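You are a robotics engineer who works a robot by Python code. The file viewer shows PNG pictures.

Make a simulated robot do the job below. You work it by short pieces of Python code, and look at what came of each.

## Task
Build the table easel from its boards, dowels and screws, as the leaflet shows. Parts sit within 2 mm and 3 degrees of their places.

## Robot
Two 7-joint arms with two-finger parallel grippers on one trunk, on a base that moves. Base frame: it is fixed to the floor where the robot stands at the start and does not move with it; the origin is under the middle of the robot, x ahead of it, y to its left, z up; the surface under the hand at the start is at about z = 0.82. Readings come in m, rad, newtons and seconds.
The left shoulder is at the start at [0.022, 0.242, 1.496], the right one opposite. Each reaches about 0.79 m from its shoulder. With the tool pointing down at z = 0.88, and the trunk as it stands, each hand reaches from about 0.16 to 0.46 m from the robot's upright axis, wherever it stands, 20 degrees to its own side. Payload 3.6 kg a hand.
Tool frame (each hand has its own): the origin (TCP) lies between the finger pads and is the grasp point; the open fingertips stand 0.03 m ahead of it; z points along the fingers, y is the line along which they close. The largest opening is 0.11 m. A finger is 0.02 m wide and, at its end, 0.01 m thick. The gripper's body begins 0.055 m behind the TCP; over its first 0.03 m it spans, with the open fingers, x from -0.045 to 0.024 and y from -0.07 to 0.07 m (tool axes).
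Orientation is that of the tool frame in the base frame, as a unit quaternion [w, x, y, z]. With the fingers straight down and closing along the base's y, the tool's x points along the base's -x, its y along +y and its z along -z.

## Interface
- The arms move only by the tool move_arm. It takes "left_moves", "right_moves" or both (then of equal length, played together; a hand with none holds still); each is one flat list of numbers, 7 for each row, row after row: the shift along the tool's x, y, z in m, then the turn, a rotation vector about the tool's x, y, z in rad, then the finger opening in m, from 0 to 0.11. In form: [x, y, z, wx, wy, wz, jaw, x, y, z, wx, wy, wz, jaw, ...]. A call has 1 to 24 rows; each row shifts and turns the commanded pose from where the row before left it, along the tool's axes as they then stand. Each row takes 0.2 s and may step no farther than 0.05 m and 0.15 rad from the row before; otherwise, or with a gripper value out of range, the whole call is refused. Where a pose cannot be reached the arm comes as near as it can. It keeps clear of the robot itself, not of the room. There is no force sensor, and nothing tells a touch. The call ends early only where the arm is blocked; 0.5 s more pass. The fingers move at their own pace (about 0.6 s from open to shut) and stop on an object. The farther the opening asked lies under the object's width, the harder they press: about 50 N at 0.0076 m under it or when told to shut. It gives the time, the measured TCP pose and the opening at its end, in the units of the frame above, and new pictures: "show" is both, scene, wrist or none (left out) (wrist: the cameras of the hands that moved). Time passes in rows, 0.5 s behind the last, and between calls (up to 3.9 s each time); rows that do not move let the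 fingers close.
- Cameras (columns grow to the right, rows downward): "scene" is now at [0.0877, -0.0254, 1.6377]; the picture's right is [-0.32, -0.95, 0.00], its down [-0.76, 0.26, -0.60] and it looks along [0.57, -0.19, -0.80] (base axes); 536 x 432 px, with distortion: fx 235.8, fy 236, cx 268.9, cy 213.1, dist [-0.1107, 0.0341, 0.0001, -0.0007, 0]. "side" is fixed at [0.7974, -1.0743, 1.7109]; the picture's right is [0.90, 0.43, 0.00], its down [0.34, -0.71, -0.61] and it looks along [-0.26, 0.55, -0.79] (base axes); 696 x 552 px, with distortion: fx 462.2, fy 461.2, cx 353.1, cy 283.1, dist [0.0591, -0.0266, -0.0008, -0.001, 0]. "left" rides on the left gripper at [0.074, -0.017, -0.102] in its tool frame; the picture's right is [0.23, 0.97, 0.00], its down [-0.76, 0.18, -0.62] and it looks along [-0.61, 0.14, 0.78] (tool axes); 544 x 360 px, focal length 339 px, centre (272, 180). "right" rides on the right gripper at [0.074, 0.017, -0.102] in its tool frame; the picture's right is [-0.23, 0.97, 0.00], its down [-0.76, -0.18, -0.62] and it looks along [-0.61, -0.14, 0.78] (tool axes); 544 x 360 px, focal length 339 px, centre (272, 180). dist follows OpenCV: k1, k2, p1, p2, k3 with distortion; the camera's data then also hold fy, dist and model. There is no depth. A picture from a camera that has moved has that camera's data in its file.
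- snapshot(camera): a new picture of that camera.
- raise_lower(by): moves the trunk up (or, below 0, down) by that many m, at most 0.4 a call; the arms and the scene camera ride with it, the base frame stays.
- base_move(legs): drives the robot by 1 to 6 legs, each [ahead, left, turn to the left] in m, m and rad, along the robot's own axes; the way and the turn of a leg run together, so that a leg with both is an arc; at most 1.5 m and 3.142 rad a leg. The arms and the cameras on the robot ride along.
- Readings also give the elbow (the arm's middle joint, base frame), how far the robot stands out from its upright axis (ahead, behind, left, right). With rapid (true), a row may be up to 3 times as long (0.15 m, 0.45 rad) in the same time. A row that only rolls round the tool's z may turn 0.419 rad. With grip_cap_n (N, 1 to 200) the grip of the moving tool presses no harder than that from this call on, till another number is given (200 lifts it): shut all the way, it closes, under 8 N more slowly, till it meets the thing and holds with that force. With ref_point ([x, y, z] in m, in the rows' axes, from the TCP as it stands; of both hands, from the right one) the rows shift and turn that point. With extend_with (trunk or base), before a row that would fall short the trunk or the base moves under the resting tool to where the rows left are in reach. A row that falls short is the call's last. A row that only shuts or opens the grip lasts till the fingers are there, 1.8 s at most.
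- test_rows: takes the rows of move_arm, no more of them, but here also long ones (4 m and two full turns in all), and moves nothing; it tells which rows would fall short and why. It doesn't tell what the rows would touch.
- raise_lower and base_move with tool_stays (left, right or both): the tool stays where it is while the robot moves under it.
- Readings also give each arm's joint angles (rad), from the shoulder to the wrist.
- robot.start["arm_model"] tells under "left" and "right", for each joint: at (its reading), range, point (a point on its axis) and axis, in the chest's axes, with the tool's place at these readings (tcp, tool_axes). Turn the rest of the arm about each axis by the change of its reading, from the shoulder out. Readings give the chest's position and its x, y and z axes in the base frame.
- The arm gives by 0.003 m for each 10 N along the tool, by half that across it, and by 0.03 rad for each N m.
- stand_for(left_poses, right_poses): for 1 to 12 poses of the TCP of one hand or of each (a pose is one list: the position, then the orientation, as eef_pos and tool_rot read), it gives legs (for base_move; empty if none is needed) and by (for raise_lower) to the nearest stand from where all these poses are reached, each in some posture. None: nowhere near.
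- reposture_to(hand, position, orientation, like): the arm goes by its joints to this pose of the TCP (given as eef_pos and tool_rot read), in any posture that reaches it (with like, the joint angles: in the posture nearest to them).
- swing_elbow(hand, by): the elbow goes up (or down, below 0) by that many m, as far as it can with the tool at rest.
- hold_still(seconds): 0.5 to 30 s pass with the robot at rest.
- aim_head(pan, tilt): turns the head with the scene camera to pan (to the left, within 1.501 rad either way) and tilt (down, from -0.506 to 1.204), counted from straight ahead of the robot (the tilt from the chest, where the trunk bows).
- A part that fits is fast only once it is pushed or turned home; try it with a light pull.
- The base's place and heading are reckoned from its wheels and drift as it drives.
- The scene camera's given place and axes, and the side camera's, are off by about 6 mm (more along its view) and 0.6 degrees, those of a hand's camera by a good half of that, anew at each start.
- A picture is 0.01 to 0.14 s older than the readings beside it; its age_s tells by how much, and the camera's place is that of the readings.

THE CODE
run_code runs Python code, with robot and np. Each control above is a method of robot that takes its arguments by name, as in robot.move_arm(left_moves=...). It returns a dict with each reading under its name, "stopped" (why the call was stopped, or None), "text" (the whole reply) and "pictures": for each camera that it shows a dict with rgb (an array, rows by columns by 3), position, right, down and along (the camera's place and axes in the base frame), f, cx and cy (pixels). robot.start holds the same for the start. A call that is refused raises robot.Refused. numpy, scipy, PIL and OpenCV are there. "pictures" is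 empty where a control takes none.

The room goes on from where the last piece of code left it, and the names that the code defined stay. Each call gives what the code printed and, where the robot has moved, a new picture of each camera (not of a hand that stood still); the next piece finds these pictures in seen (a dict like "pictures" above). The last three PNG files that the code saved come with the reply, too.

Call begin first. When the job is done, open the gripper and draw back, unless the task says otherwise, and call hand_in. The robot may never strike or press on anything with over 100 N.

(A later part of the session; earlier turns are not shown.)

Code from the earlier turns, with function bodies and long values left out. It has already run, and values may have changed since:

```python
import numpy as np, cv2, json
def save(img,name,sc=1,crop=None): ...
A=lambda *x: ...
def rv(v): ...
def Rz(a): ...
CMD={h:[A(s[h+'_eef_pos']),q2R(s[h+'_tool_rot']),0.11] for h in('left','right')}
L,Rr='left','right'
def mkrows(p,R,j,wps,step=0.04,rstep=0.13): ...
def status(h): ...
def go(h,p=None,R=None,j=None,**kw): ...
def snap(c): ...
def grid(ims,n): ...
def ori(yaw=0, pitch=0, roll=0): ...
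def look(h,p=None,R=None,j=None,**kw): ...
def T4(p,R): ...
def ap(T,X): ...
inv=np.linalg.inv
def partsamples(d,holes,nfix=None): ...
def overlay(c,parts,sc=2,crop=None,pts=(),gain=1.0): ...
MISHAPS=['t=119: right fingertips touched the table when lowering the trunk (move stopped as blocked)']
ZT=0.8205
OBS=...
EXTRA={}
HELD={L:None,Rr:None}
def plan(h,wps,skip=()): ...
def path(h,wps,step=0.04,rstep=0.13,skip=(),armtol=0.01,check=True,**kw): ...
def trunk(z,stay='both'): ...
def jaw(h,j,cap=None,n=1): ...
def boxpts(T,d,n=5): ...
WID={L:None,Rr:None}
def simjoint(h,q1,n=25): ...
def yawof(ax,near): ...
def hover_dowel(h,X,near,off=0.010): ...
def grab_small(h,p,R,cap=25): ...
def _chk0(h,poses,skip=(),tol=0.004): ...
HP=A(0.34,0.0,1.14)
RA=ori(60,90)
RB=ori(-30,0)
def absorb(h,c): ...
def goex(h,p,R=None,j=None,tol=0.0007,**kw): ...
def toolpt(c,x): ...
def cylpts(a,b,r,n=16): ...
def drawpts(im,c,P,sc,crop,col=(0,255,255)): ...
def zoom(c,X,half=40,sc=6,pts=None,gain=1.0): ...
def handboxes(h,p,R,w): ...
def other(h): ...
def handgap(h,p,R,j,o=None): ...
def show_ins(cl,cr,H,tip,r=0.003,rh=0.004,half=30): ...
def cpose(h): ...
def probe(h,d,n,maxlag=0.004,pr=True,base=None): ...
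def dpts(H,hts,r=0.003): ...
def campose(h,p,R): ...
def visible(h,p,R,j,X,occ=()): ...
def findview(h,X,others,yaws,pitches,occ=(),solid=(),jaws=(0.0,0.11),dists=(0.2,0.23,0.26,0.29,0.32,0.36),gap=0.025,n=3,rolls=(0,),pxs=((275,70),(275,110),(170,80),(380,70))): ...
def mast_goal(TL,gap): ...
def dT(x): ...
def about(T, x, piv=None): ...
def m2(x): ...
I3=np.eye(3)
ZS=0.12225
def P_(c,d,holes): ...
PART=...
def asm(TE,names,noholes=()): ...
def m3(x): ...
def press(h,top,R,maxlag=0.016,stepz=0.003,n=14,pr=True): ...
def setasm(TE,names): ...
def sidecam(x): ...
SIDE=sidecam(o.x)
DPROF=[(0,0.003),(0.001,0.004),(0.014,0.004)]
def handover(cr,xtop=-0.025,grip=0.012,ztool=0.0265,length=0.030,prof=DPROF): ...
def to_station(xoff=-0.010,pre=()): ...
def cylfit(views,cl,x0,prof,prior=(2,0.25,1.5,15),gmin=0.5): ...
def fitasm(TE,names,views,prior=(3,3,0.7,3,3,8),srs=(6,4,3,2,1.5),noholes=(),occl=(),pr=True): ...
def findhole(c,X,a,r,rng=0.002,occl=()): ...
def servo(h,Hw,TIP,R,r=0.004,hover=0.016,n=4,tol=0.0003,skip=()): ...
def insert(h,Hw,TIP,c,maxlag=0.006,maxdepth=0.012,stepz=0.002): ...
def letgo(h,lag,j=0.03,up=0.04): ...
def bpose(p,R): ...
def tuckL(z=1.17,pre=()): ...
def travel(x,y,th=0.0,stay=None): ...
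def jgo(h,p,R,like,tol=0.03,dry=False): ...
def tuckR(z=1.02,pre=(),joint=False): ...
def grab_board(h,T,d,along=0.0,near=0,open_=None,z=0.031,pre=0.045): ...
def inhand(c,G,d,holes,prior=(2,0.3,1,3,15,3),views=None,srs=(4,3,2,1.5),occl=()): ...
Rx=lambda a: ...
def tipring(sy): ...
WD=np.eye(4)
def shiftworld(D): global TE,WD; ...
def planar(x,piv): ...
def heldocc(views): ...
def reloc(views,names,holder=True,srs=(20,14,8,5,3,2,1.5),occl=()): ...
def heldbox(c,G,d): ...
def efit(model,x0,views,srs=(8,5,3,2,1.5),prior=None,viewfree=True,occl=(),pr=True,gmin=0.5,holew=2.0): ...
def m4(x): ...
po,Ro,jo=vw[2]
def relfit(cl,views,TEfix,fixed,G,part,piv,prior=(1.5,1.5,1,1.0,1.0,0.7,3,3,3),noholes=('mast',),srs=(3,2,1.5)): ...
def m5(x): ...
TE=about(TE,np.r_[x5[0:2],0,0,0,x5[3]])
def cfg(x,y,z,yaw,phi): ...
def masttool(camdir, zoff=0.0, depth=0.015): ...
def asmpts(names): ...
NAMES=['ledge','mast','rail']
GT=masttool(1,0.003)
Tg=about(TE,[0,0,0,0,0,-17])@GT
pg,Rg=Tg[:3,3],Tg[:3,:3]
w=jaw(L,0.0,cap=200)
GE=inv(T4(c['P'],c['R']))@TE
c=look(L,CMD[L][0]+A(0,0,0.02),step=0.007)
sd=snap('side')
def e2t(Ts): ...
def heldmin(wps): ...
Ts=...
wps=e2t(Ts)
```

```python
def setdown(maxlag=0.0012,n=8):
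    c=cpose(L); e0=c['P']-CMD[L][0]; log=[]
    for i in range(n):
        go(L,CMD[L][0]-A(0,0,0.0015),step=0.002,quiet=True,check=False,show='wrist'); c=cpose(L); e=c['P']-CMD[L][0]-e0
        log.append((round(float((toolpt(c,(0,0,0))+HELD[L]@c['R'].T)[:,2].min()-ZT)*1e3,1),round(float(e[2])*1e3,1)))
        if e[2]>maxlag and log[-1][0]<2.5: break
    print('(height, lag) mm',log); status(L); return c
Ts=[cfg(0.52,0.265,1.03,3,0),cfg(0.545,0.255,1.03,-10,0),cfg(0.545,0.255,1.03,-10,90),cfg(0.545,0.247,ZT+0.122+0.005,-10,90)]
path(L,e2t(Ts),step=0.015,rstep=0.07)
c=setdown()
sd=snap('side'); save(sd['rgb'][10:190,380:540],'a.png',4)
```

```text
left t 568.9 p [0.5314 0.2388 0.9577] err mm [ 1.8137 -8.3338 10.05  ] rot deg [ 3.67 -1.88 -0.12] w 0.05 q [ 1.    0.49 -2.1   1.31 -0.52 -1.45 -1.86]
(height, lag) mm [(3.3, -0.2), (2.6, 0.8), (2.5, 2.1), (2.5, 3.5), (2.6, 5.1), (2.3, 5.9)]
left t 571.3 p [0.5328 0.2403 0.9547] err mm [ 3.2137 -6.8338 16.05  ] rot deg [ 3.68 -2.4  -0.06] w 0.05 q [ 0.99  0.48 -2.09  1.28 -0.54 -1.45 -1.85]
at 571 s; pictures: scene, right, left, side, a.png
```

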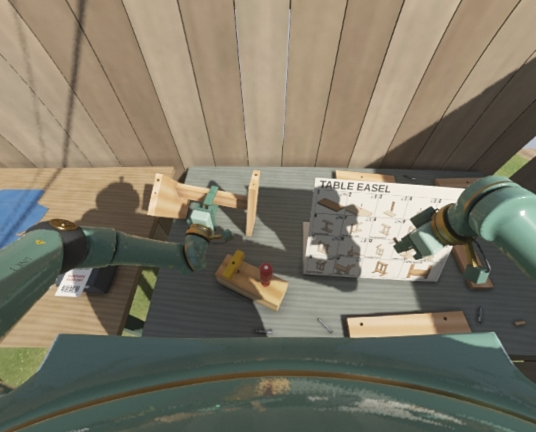

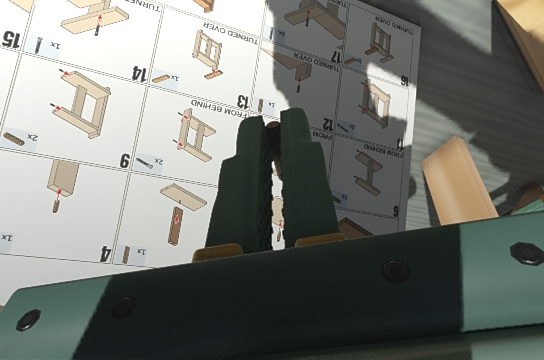

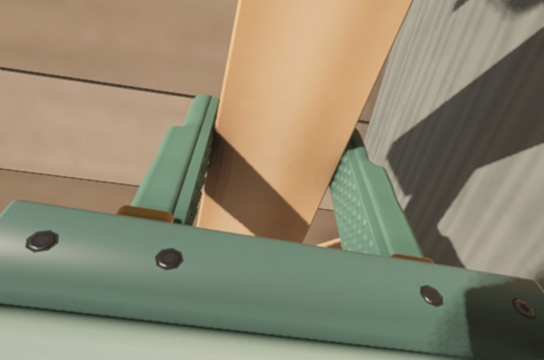

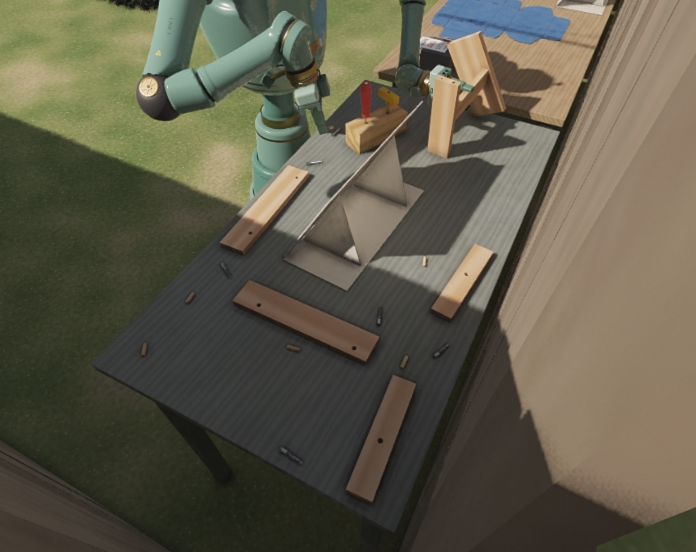

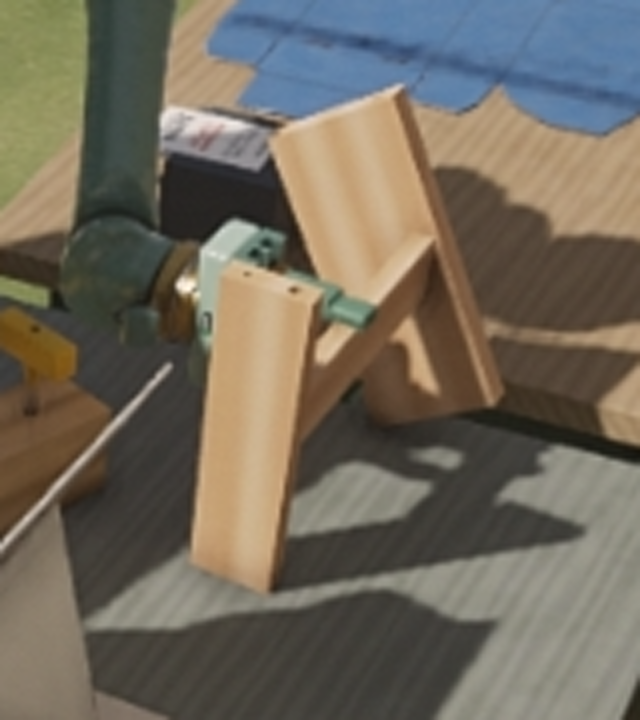

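```python
MISHAPS.append('t=570: ledge swivelled ~40 deg on its dowel while turning the frame; its corner pressed on the table (~30 N)')
go(L,CMD[L][0]+A(0,0,0.04),step=0.005,check=False)
cl=look(L); sd=dict(snap('side')); sn=snap('scene')
def sideview(sd):
    d=dict(SIDE); d['rgb']=sd['rgb']; d.pop('lg',None); d['position']=ap(WD,SIDE['position'])
    for k in('right','down','along'): d[k]=WD[:3,:3]@SIDE[k]
    return d
sv=sideview(sd); Tm=T4(cl['P'],cl['R'])@GE
def swiv(T,a): return T@T4((0,0,0),Rz(a*1e-3))
def m6(x):
    T=about(Tm,np.r_[x[0:3],0,0,0]); return asm(swiv(T,x[3]),['ledge'],['ledge'])+asm(T,['mast'],['mast'])+asm(swiv(T,x[4]),['rail'],['rail'])
save(np.hstack([overlay(sv,m6([0,0,0,a,0]),3,(390,0,540,180)) for a in(-700,700)]),'a.png')
```

```text
left t 573.3 p [0.5311 0.2462 0.9788] err mm [ 1.5137 -0.9338  0.15  ] rot deg [-0.17  0.19  0.03] w 0.0495 q [ 1.06  0.55 -2.1   1.44 -0.49 -1.44 -1.86]
at 574 s; pictures: scene, right, left, side, a.png
```

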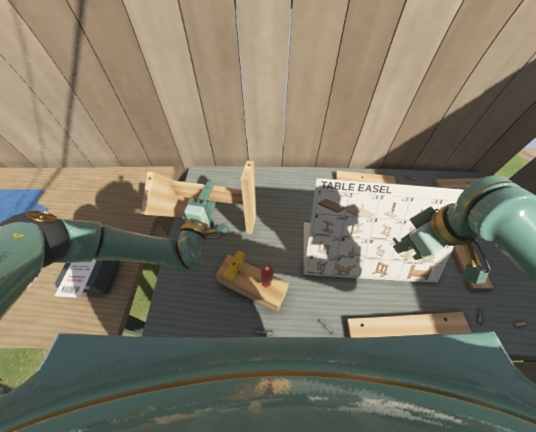

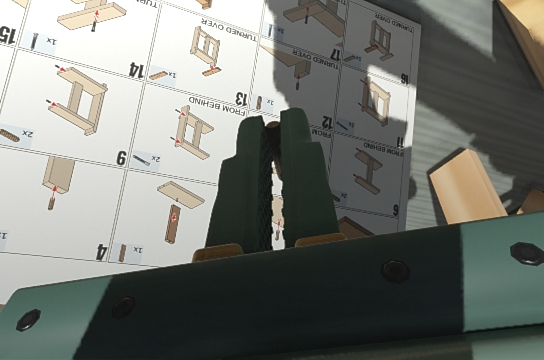

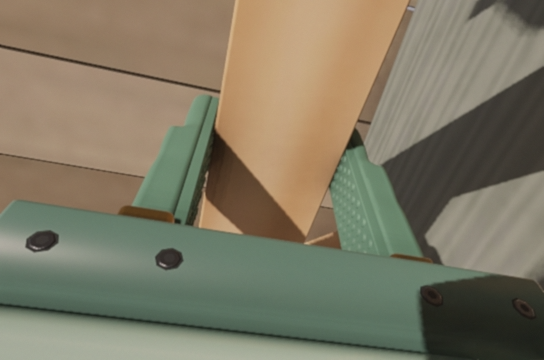

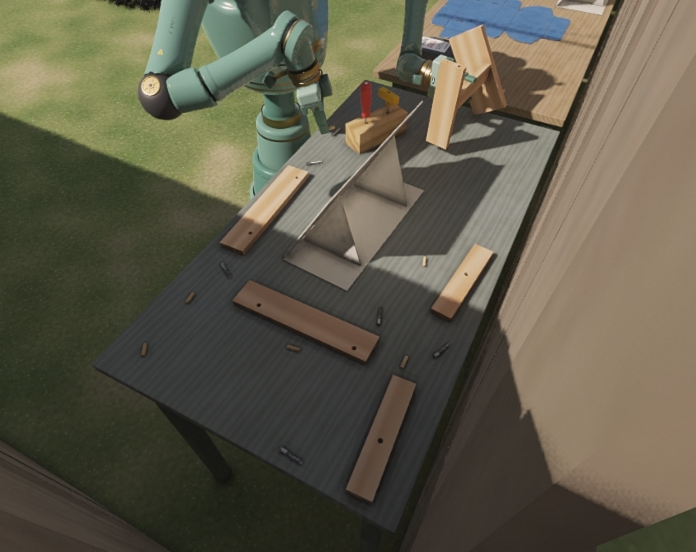

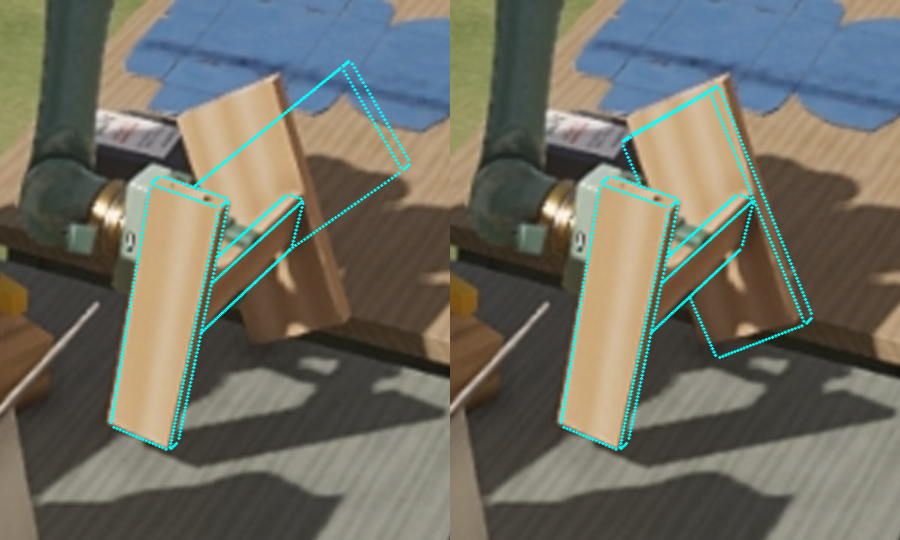

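```python
setasm(Tm,['rail','mast']); EXTRA['ledge']=m6([0,0,0,650,0])[0][:2]
c1=look(Rr,(0.38,-0.05,1.16),ori(55,30))
c2=look(Rr,(0.40,0.12,1.17),ori(45,15))
def m6(x):
    T=about(Tm,x[0:6]); TLd=swiv(T,x[6])@T4((0,0,-0.11325-x[8]*1e-3),rv(A(x[9],x[10],0)*1e-3))@T4((0,0,0.11325),I3)
    return asm(TLd,['ledge'])+asm(T,['mast'],['mast'])+asm(swiv(T,x[7]),['rail'])
occ=handboxes(L,cl['P'],cl['R'],0.05)
x6=efit(m6,[0,0,0,0,0,0,620,0,0,0,0],[c1,c2],prior=[2,2,2,20,20,20,200,30,3,20,20],srs=(14,10,8,5,3,2,1.5),occl=occ)
save(grid([overlay(c,m6(x6),1.25,(0,0,544,280)) for c in(c1,c2)]+[overlay(sv,m6(x6),2,(390,0,540,175))],2),'a.png')
```

```text
fit n 523 med px 0.13 in 0.94 x [ -0.47   1.07  -0.83  14.53  -9.33  19.54 573.85 -29.67  -0.06  -6.36  -0.13] sd [ 0.47  0.44  0.51  2.19  9.42  1.41 10.12  9.73  1.04 14.42  4.9 ]
at 578 s; pictures: scene, right, side, a.png
```

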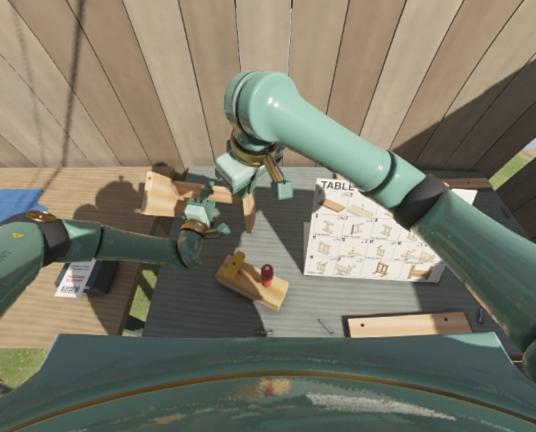

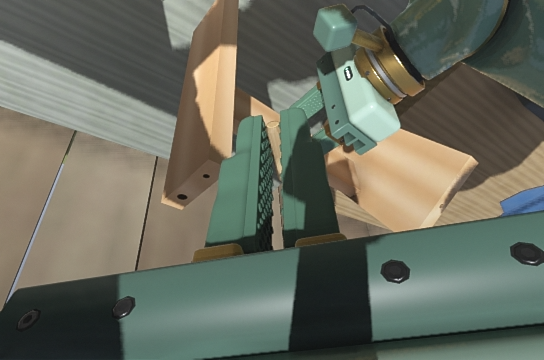

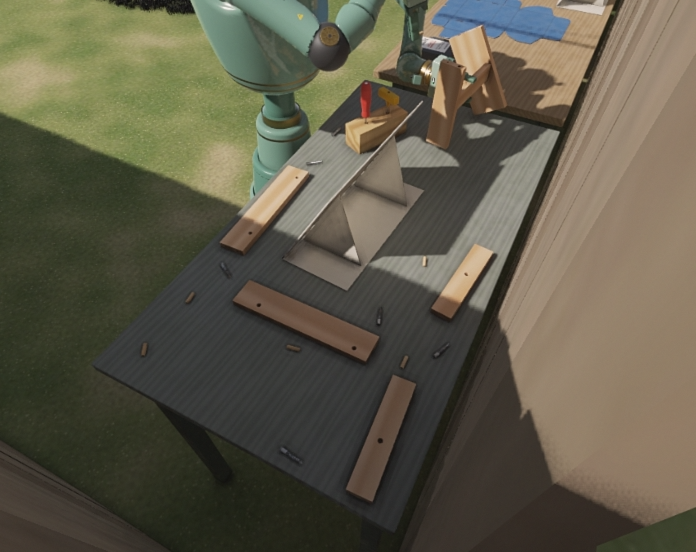

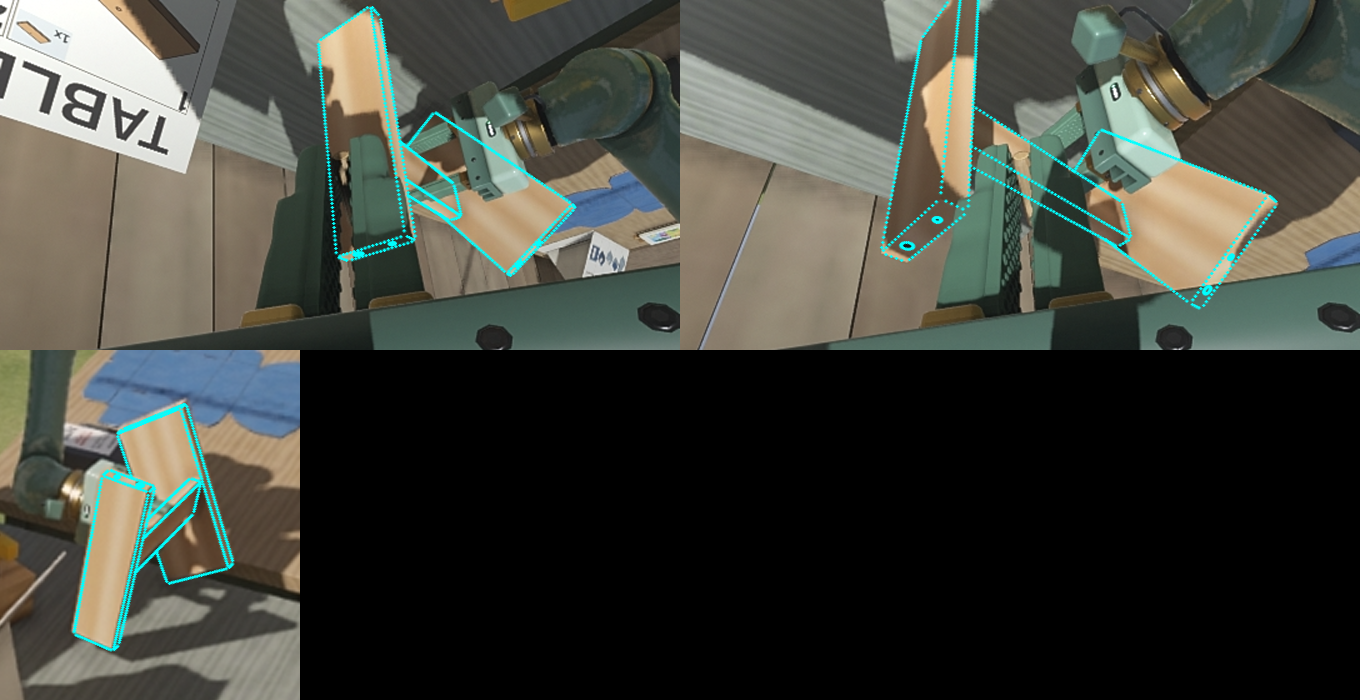

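```python
GE=inv(T4(cl['P'],cl['R']))@about(Tm,x6[:6]); absorb(L,cl)
path(Rr,[((0.38,0.0,1.17),ori(50,25))],quiet=True)
setasm(TE,[]); EXTRA.clear()
CN=A(0.122,-0.086,-ZS)
def arcpose(C,th,yaw):
    T=cfg(0,0,0,yaw,90); T[:3,3]=C-ap(swiv(T,th),CN); return T
th0=x6[6]
T0=cfg(0.535,0.245,0,-5,90); C=ap(swiv(T0,th0),CN); C[2]=ZT; print(C)
HELD[L]=ap(GE,asmpts(['mast','rail']))
arc=[arcpose(C-A(0,0,0.0025),th0*(1-t),-5-10*t) for t in np.linspace(0,1,13)]
print([T[:3,3] for T in arc[::4]])
plan(L,e2t([arcpose(C+A(0,0,0.006),th0,-5)]+arc))
go(L,*e2t([arcpose(C+A(0,0,0.004),th0,-5)])[0],step=0.01)
for dz in(0.002,0,-0.0025):
    go(L,*e2t([arcpose(C+A(0,0,dz),th0,-5)])[0],step=0.002)
path(L,e2t(arc[:7]),step=0.006,rstep=0.03)
cl=look(L); Tm=T4(cl['P'],cl['R'])@GE; c1=look(Rr); sv=sideview(snap('side'))
x6=efit(m6,[0,0,0,0,0,0,th0/2,-30,0,0,0],[c1],prior=[2,2,2,20,20,20,200,30,1,5,5],srs=(14,10,8,5,3,2,1.5),occl=handboxes(L,cl['P'],cl['R'],0.05))
save(grid([overlay(c1,m6(x6),1.25,(0,0,544,280)),overlay(sv,m6(x6),2,(390,0,540,175))],2),'a.png')
```

```text
[0.5397 0.3673 0.8205]
[array([0.535 , 0.245 , 0.9671]), array([0.5558, 0.2414, 0.9633]), array([0.5749, 0.2352, 0.9541]), array([0.5911, 0.227 , 0.94  ])]
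hand {'key': 0.023} arm {'holder': 0.041, 'key': 0.037} q [ 1.03  0.36 -2.17  1.03 -0.66 -1.25 -1.63] True | every row is in reach
left t 580.2 p [0.5192 0.243  0.9738] err mm [-0.9592 -0.0629 -0.9782] rot deg [ 0.38 -0.16  0.29] w 0.0495 q [ 1.    0.54 -2.04  1.46 -0.42 -1.52 -1.9 ]
left t 581.2 p [0.5198 0.2441 0.9729] err mm [-0.3592  1.0371  0.1218] rot deg [ 0.32 -0.1   0.12] w 0.0495 q [ 1.    0.54 -2.04  1.45 -0.43 -1.52 -1.89]
left t 581.7 p [0.5197 0.2434 0.9707] err mm [-0.4592  0.3371 -0.0782] rot deg [ 0.32 -0.1   0.12] w 0.0495 q [ 1.    0.54 -2.05  1.44 -0.43 -1.52 -1.89]
left t 582.5 p [0.5188 0.2422 0.9689] err mm [-1.3592 -0.8629  0.6218] rot deg [0.44 0.   0.12] w 0.0495 q [ 0.99  0.53 -2.05  1.44 -0.44 -1.52 -1.88]
left t 584.2 p [0.5494 0.237  0.9626] err mm [-1.3311 -0.9504  2.1153] rot deg [ 1.57 -0.33 -0.01] w 0.0495 q [ 1.04  0.48 -2.1   1.28 -0.53 -1.37 -1.82]
fit n 186 med px 0.17 in 0.81 x [ -2.33  -0.59   2.98  -8.32   4.25   8.39 323.16 -35.31   0.71   0.7   -2.02] sd [ 0.72  0.54  0.95  8.62 15.36  2.71 17.74 13.25  0.95  4.99  4.95]
at 585 s; pictures: scene, right, left, side, a.png
```

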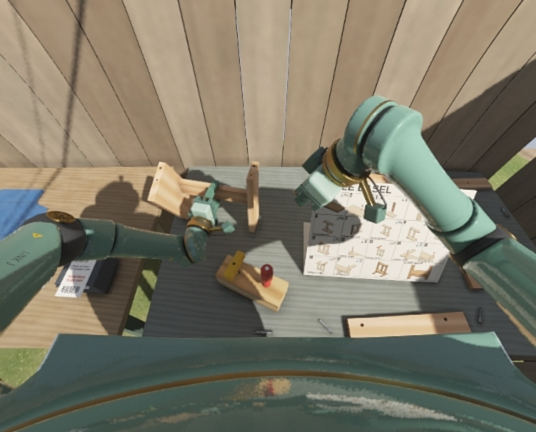

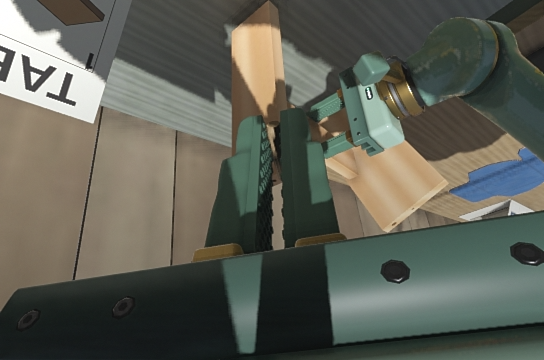

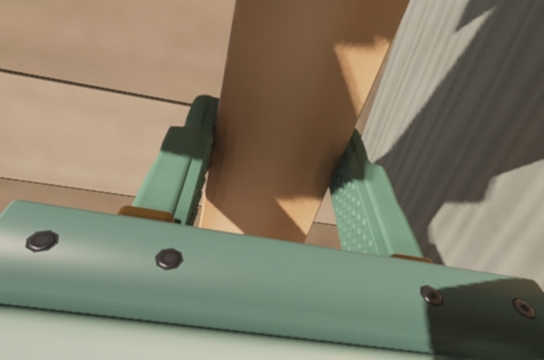

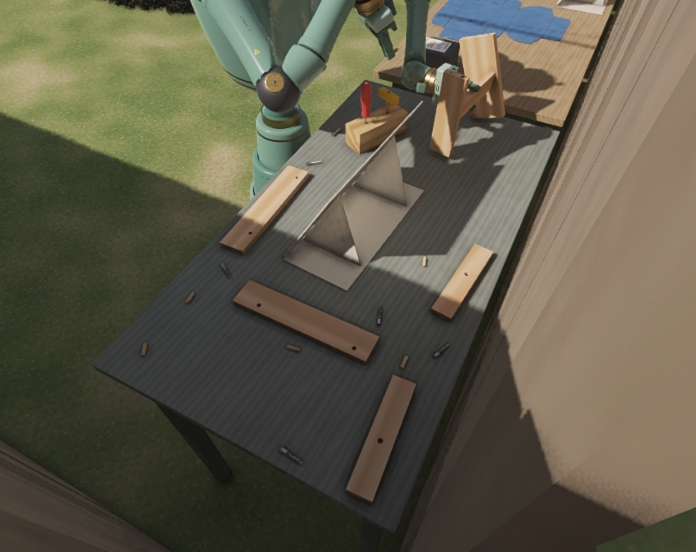

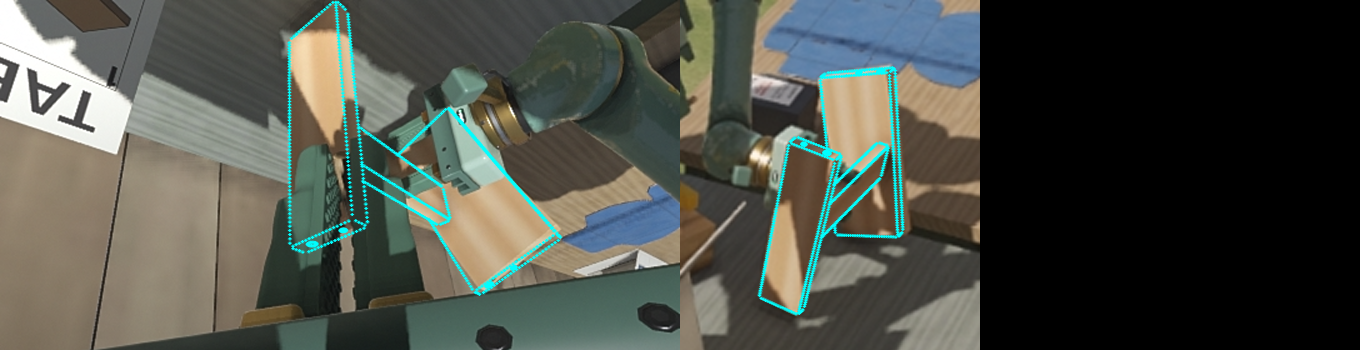

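```python
fw=arc[-1][:3,1]
arc2=[T4(fw*0.005*(i+1)/6,I3)@T for i,T in enumerate(arc[7:])]
path(L,e2t(arc2),step=0.006,rstep=0.03)
cl=look(L); Tm=T4(cl['P'],cl['R'])@GE; c1=look(Rr,(0.44,0.08,1.17),ori(35,22)); sv=sideview(snap('side'))
x6=efit(m6,[0,0,0,0,0,0,0,0,0,0,0],[c1],prior=[2,2,2,20,20,20,100,50,1,5,5],srs=(10,8,5,3,2,1.5),occl=handboxes(L,cl['P'],cl['R'],0.05))
def tilts(M): return [round(float(np.degrees(np.arcsin(T[2,1]))),2) for T,d,h in M]
print('tilt deg ledge, mast, rail',tilts(m6(x6)))
save(grid([overlay(c1,m6(x6),1.25,(0,0,544,280)),overlay(sv,m6(x6),2,(390,0,540,175))],2),'a.png')
```

```text
left t 588.0 p [0.5795 0.2286 0.9428] err mm [-1.4909  2.2604  1.6662] rot deg [ 0.03  0.19 -0.25] w 0.0495 q [ 1.03  0.37 -2.16  1.02 -0.67 -1.23 -1.64]
fit n 362 med px 0.11 in 0.92 x [ -0.08  -2.1    0.82  -5.56  -1.39  -7.72  -0.65 -34.47   0.51   2.42   0.35] sd [0.32 0.23 0.41 3.3  7.47 1.67 7.75 9.15 0.6  4.34 3.47]
tilt deg ledge, mast, rail [0.07, 0.11, -1.86]
at 590 s; pictures: scene, right, left, side, a.png
```

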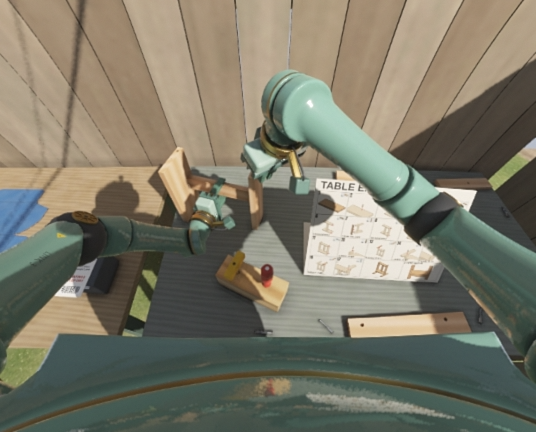

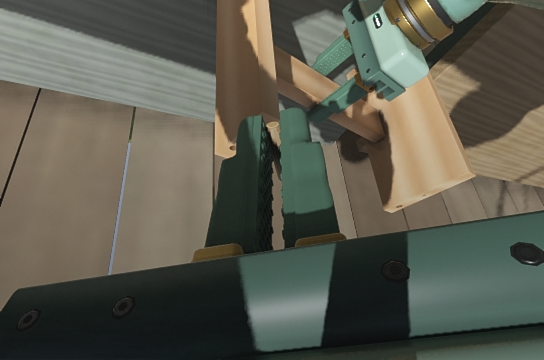

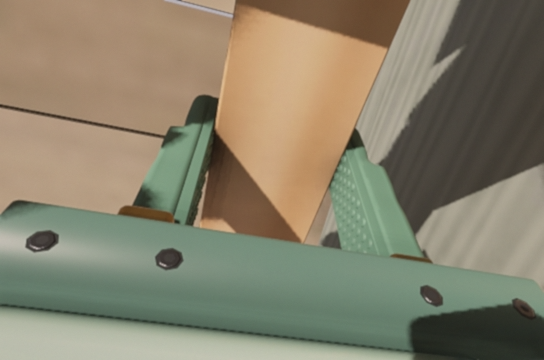

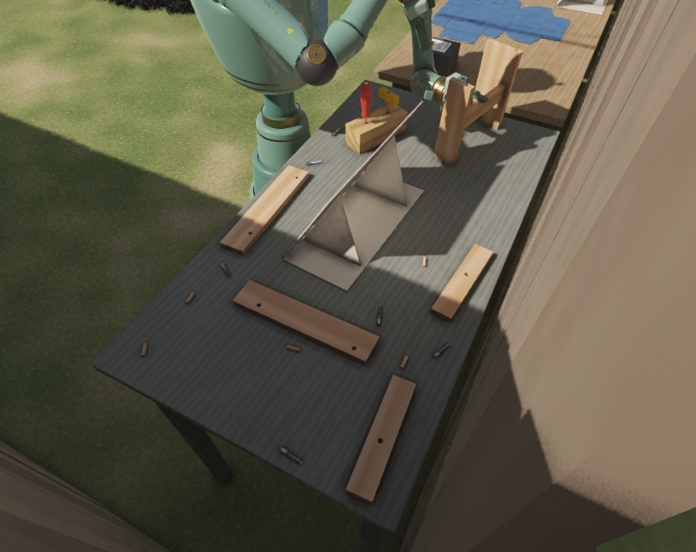

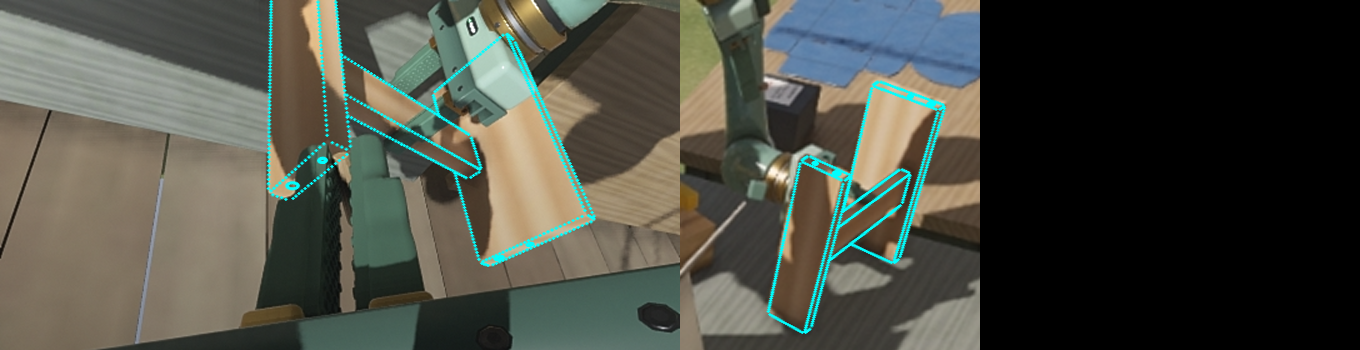

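```python
go(L,CMD[L][0]+A(0,0,0.001)-fw*0.012,step=0.004)
cl=look(L); Tm=T4(cl['P'],cl['R'])@GE; c1=look(Rr)
x6=efit(m6,[0,0,0,0,0,0,0,0,0,0,0],[c1],prior=[2,2,2,20,20,20,100,50,1,5,5],srs=(10,8,5,3,2,1.5),occl=handboxes(L,cl['P'],cl['R'],0.05)); t=tilts(m6(x6)); print(t)
if abs(t[0])<1.5 and abs(t[2])<2.5:
    go(L,CMD[L][0]-fw*0.033,step=0.004)
    cl=look(L); Tm=T4(cl['P'],cl['R'])@GE; c1=look(Rr,CMD[Rr][0]-fw*0.03)
    x6=efit(m6,[0,0,0,0,0,0,0,0,0,0,0],[c1],prior=[2,2,2,20,20,20,100,50,1,5,5],srs=(10,8,5,3,2,1.5),occl=handboxes(L,cl['P'],cl['R'],0.05)); print(tilts(m6(x6)))
save(overlay(c1,m6(x6),1.25,(0,0,544,280)),'a.png')
```

```text
left t 591.5 p [0.5691 0.2295 0.9422] err mm [-0.2998  0.0546  0.0662] rot deg [ 0.05  0.31 -0.14] w 0.0495 q [ 1.04  0.39 -2.18  1.08 -0.64 -1.27 -1.65]
fit n 397 med px 0.11 in 0.95 x [ 0.56 -0.97  1.2  -2.62 -5.93 -6.55 -2.17 -2.01  0.22  1.83  0.13] sd [0.27 0.23 0.32 2.   6.55 1.53 6.83 7.16 0.59 4.37 3.23]
[-0.06, 0.07, -0.05]
left t 594.8 p [0.5375 0.2379 0.9417] err mm [-0.0243 -0.0865 -0.4338] rot deg [ 0.16  0.29 -0.02] w 0.0496 q [ 1.02  0.47 -2.16  1.23 -0.64 -1.35 -1.7 ]
fit n 399 med px 0.09 in 0.97 x [-1.36 -0.57  1.83 -3.13 -4.76 -8.58 -1.6  -1.01  0.25  1.8  -0.32] sd [0.26 0.23 0.3  1.98 6.52 1.41 6.79 6.93 0.59 4.34 3.16]
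[-0.06, 0.04, -0.02]
at 596 s; pictures: scene, right, left, side, a.png
```

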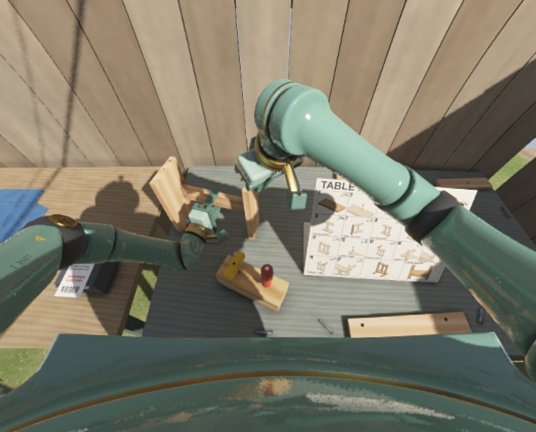

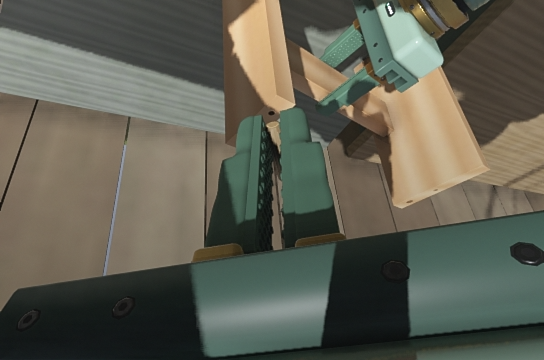

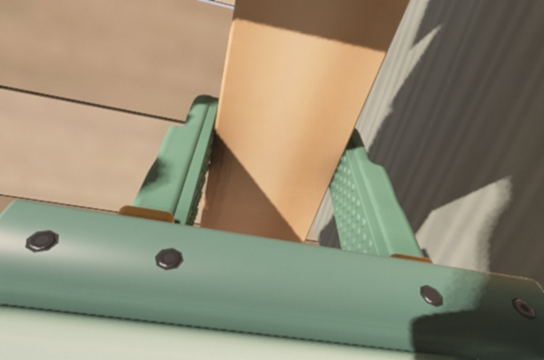

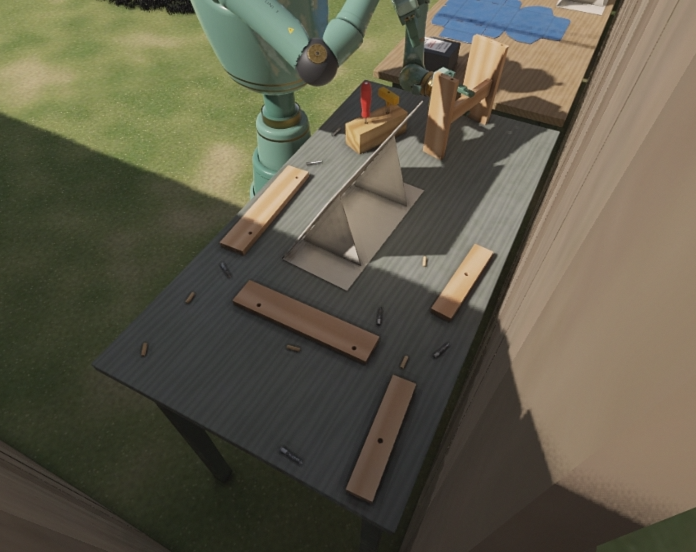

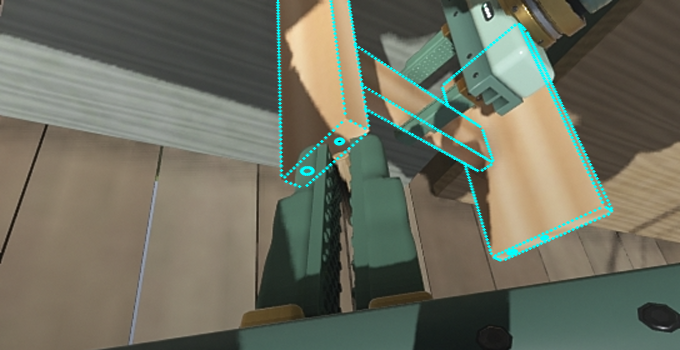

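```python
TE=about(Tm,x6[:6]); yawE=np.degrees(np.arctan2(TE[1,1],TE[0,1])); TE=cfg(TE[0,3],TE[1,3],ZT+0.122,yawE,90); print(TE[:3,3],yawE)
jaw(L,0.08); WID[L]=None; HELD[L]=None; setasm(TE,NAMES)
z_=CMD[L][1][:,2]; p0=CMD[L][0].copy(); R0=CMD[L][1].copy()
path(Rr,[((0.36,-0.06,1.16),ori(45,30))],quiet=True)
wps=[(p0-z_*0.035+A(0,0.005,0.008),None),(p0-z_*0.07+A(0,0.02,0.06),None),((0.42,0.29,1.10),ori(-110,-10,0)@rv([np.radians(50),0,0])),((0.40,0.28,1.20),ori(-60,0))]
print(R0,ori(-110,-10,0)@rv([np.radians(50),0,0])); plan(L,wps)
```

```text
[0.5509 0.2367 0.9425] -15.538454861285585
[[-0.2817 -0.0209  0.9593]
 [-0.9594 -0.0081 -0.2819]
 [ 0.0137 -0.9997 -0.0178]] [[ 0.3368  0.6495 -0.6817]
 [ 0.9254 -0.0948  0.3669]
 [ 0.1736 -0.7544 -0.633 ]]
hand {'red': 0.018, 'key': 0.024, 'mast': 0.011} arm {'holder': 0.05, 'red': 0.026, 'key': 0.034, 'rail': 0.038} q [ 2.39 -0.38  2.55  1.85 -1.84 -1.25 -1.6 ] False | left hand would fall short: row 5, 6, 7, 8 (row 5: the arm would meet the robot's body; short by 0.011 m and 0.314 rad; another posture of the arm reaches the last pose; with extend_with the robot looks for a place from which the rows are in reach)
at 598 s; pictures: scene, right, left, side
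```

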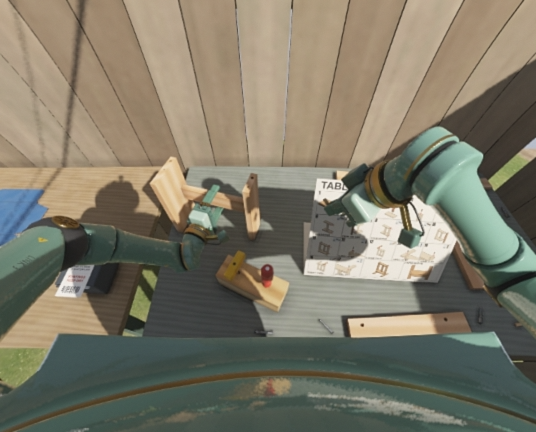

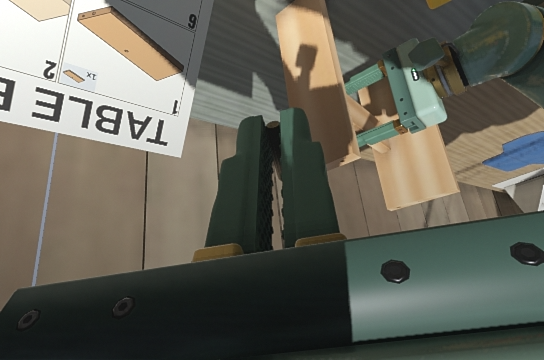

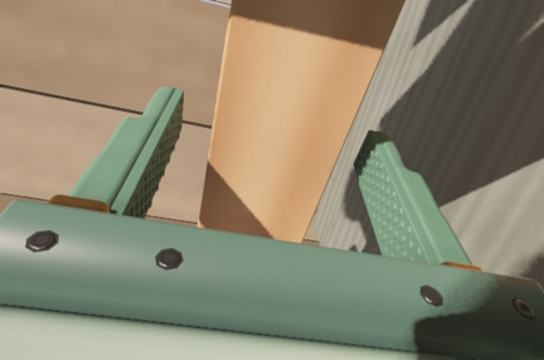

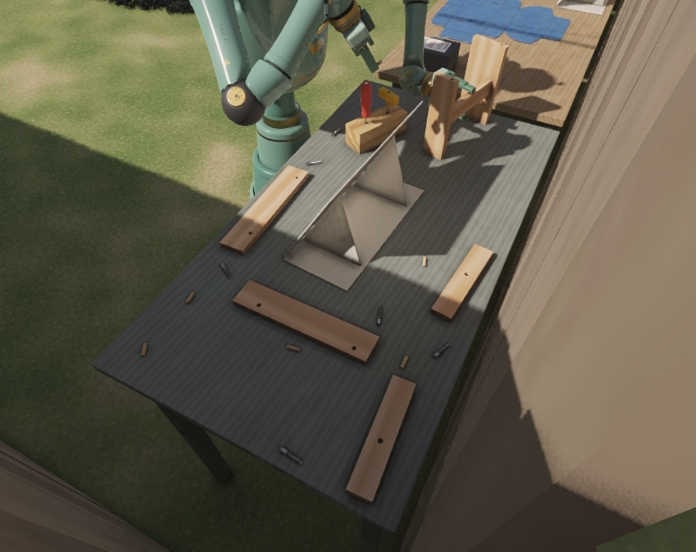

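```python
def hor(yaw,roll=0,down=0): return ori(-180+yaw,-90+down)@rv([0,0,np.radians(roll)])
print(hor(-16,90).round(2))
wps=[(p0-z_*0.035+A(0,0.005,0.008),None),(p0-z_*0.06+A(0,0.015,0.07),None),((0.47,0.27,1.11),hor(-16,45,15)),((0.45,0.27,1.17),hor(0,-10,45)),((0.44,0.27,1.19),ori(-110,-10)),((0.42,0.26,1.20),ori(-40,0))]
plan(L,wps); path(L,wps)
cr=to_station(pre=[((0.32,-0.14,1.10),ori(40,25))]) if False else None
path(Rr,[((0.32,-0.10,1.13),ori(58,65)),(HP-RA@A(-0.010,0,0.0265),RA)]); cr=look(Rr)
```

```text
[[-0.28 -0.    0.96]
 [-0.96 -0.   -0.28]
 [ 0.   -1.   -0.  ]]
hand {'key': 0.024, 'mast': 0.011} arm {'holder': 0.05} q [ 1.88  0.76 -1.81  1.91  2.28 -1.76  0.96] True | every row is in reach
left t 607.1 p [0.4177 0.259  1.199 ] err mm [-2.3 -1.  -1. ] rot deg [-0.    0.    0.23] w 0.0796 q [ 1.9   0.76 -1.83  1.92  2.28 -1.74  0.95]
Traceback (most recent call last):
  File "code101", line 7, in <module>
    path(Rr,[((0.32,-0.10,1.13),ori(58,65)),(HP-RA@A(-0.010,0,0.0265),RA)]); cr=look(Rr)
    ~~~~^^^^^^^^^^^^^^^^^^^^^^^^^^^^^^^^^^^^^^^^^^^^^^^^^^^^^^^^^^^^^^^^^^^
  File "code31", line 29, in path
    if 'every row' not in tx: raise RuntimeError(tx)
                              ^^^^^^^^^^^^^^^^^^^^^^
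RuntimeError: right hand would fall short: row 1 (row 1: joint 4 at its end (1 is at the shoulder); short by 0.04 m and 0.384 rad; another posture of the arm reaches the last pose; with extend_with the robot looks for a place from which the rows are in reach)
at 607 s; pictures: scene, left, side
```

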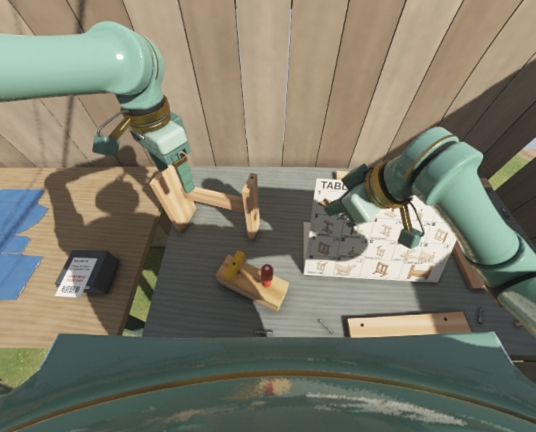

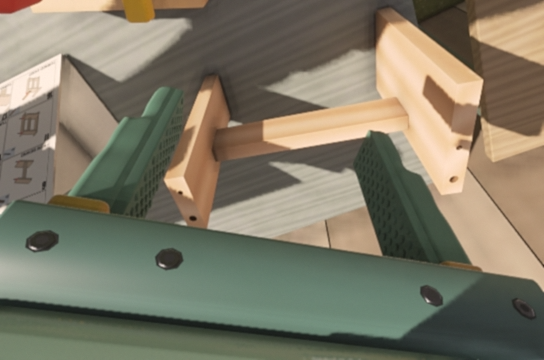

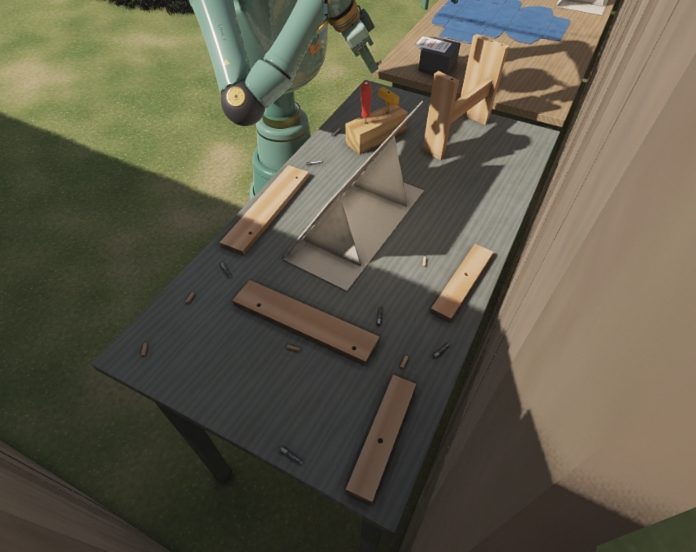

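```python
HOME=(-0.005,0.073,-0.17)
travel(*HOME,stay='both'); trunk(1.41)
HP=A(0.35,0.02,1.14)
def handover(cr,xtop=-0.025,grip=0.012,ztool=0.0265,length=0.030,prof=DPROF,pre=True):
    top=toolpt(cr,(xtop,0,ztool))+RB@A(0.0015,-0.0007,0)
    path(L,([((0.39,0.17,1.22),ori(-25,0),0.03)] if pre else [])+[(top+A(0,0,0.042),RB,0.03)],quiet=True)
    cl=goex(L,top+A(0,0,0.042),RB); im0=zoom(cl,top,30,6,pts=cylpts(top,top-A(0,0,0.012),0.003),gain=1.3)
    go(L,CMD[L][0]-A(0,0,0.012+grip),step=0.008,quiet=True)
    w=jaw(L,0.0,cap=200); w=jaw(L,0.0); WID[L]=w; print('left width',w)
    if w<0.003: raise RuntimeError('left hand is empty')
    jaw(Rr,0.04); WID[Rr]=None
    go(Rr,CMD[Rr][0]-RA[:,2]*0.05,j=0.11,step=0.02,quiet=True)
    cr=look(Rr); cl=look(L)
    x,im=cylfit([cl,cr],cl,[0,0,(0.030-grip+length)*1e3,0],prof)
    save(np.hstack([im0,im]),'h.png'); status(Rr); return x
path(Rr,[((0.33,-0.07,1.13),ori(58,65)),(HP-RA@A(-0.010,0,0.0265),RA)]); cr=look(Rr)
xt=handover(cr)
```

```text
base [-0.002, 0.0655, -0.166] L [0.4168, 0.2597, 1.2002] R [0.3615, -0.0604, 1.1602]
chest [0.0046, 0.0622, 1.408] [0.9865, -0.1626, -0.0215] L [0.4166, 0.2597, 1.1997] R [0.3625, -0.0601, 1.1601]
right t 613.5 p [ 0.3376 -0.0043  1.1304] err mm [ 0.85   -1.3503  0.4   ] rot deg [-0.03 -0.11 -0.38] w 0.0059 q [-0.12  0.21 -0.34  1.98  1.79 -0.97 -1.04]
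left width 0.006
tip [-0.91  0.23 47.98  0.52] view shift [ 0.4 -0.2 -0.1]
right t 622.9 p [ 0.3113 -0.0466  1.131 ] err mm [-0.45   -0.3491  1.    ] rot deg [-0.07 -0.04 -0.2 ] w 0.1102 q [-0.21  0.3  -0.24  2.04  1.93 -1.01 -1.08]
at 623 s; pictures: scene, right, left, side, h.png
```

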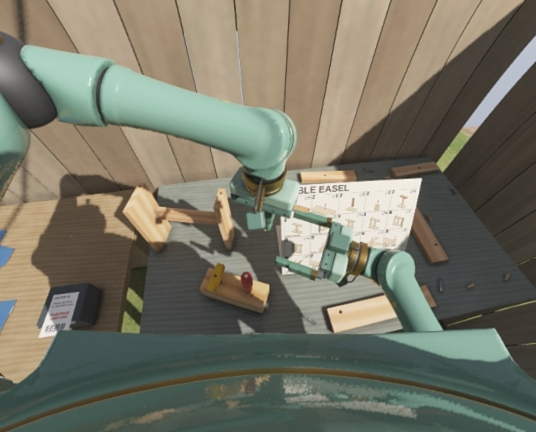

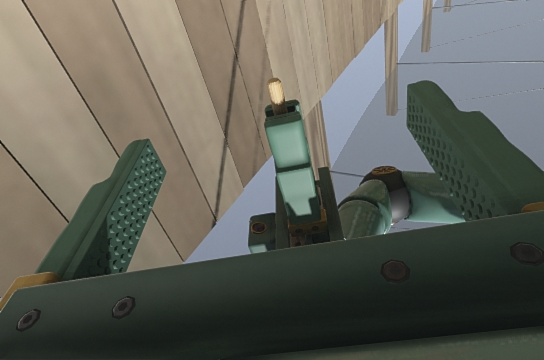

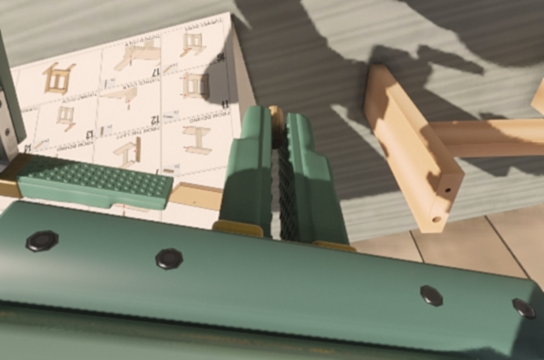

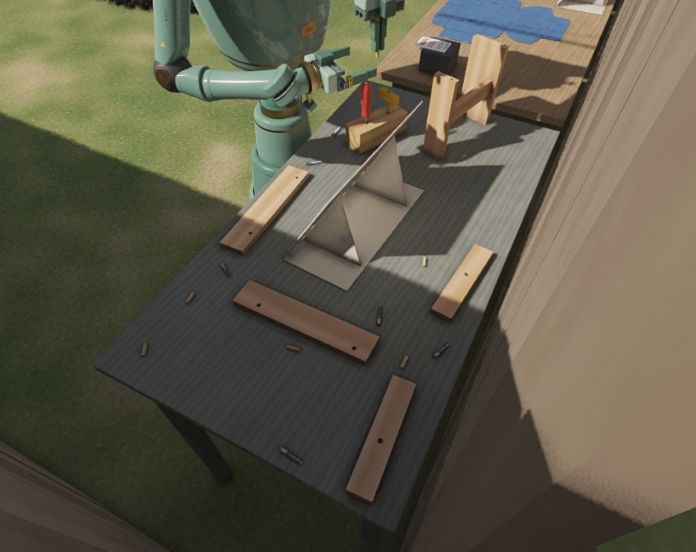

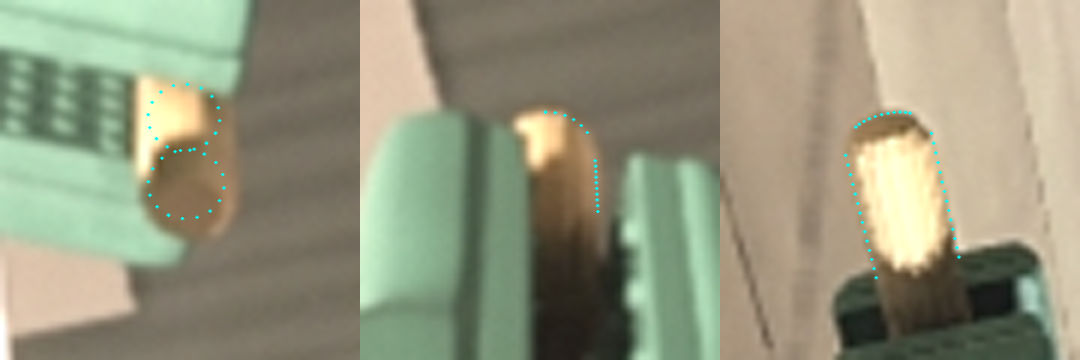

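```python
def survey(names,poses,big=True,extra=(),noholes=('mast',)):
    global TE
    V=list(extra)+[look(L,p,R) for p,R in poses]
    oc=[OBS['red'],OBS['key'],OBS['holder']]
    if big:
        m=lambda x:asm(planar(x,TE[:3,3])@TE,names,names)
        x=efit(m,np.zeros(3),V,prior=[20,20,40],srs=(20,14,8,5,3),occl=oc,pr=False); TE=planar(x,TE[:3,3])@TE; print('moved',x.round(1))
    m=lambda x:asm(about(TE,x),names,noholes)
    x=efit(m,np.zeros(6),V,prior=[2,2,0.5,2,2,6],srs=(3,2,1.5),occl=oc); TE=about(TE,x); setasm(TE,names)
    save(grid([overlay(c,asm(TE,names,noholes),1.0,(0,0,544,270)) for c in V],2),'s.png')
    return V
def start_dowel(he,TIP,R):
    Hw=ap(TE,he); c,hp=servo(L,Hw,TIP,R); dep,lag,c=insert(L,Hw,TIP,c,maxlag=0.0075); return dep,lag,c,Hw
def finish_dowel(dep,lag,c,Hw,R,TIP):
    if dep<0.0042: raise RuntimeError('not in')
    dx=toolpt(c,TIP)*A(1,1,0)+A(0,0,Hw[2]+0.03-dep)
    letgo(L,lag)
    zf=press(L,dx,R,maxlag=0.0195,stepz=0.003,n=18); print('stands out mm',round((zf-Hw[2])*1e3,1))
    c=look(L,Hw+A(0,0,0.08),j=0.05); save(np.hstack([servo.im,zoom(c,Hw+A(0,0,0.006),30,6,pts=dpts(Hw,[0,0.012]))]),'a.png')
TIP=xt[:3]*1e-3; Rw=ori(-16,0)
go(L,(0.42,0.12,1.21),ori(-25,0),quiet=True)
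V=survey(NAMES,[((0.50,0.20,1.20),ori(-16,-6)),((0.53,0.30,1.19),ori(-16,-6))])
```

```text
moved [ 0.7  1.3 -2.5]
fit n 853 med px 0.22 in 0.88 x [-0.13 -0.23  0.8  -1.7   1.05  0.31] sd [0.39 0.39 0.28 1.07 1.09 1.11]
at 627 s; pictures: scene, left, side, s.png
```

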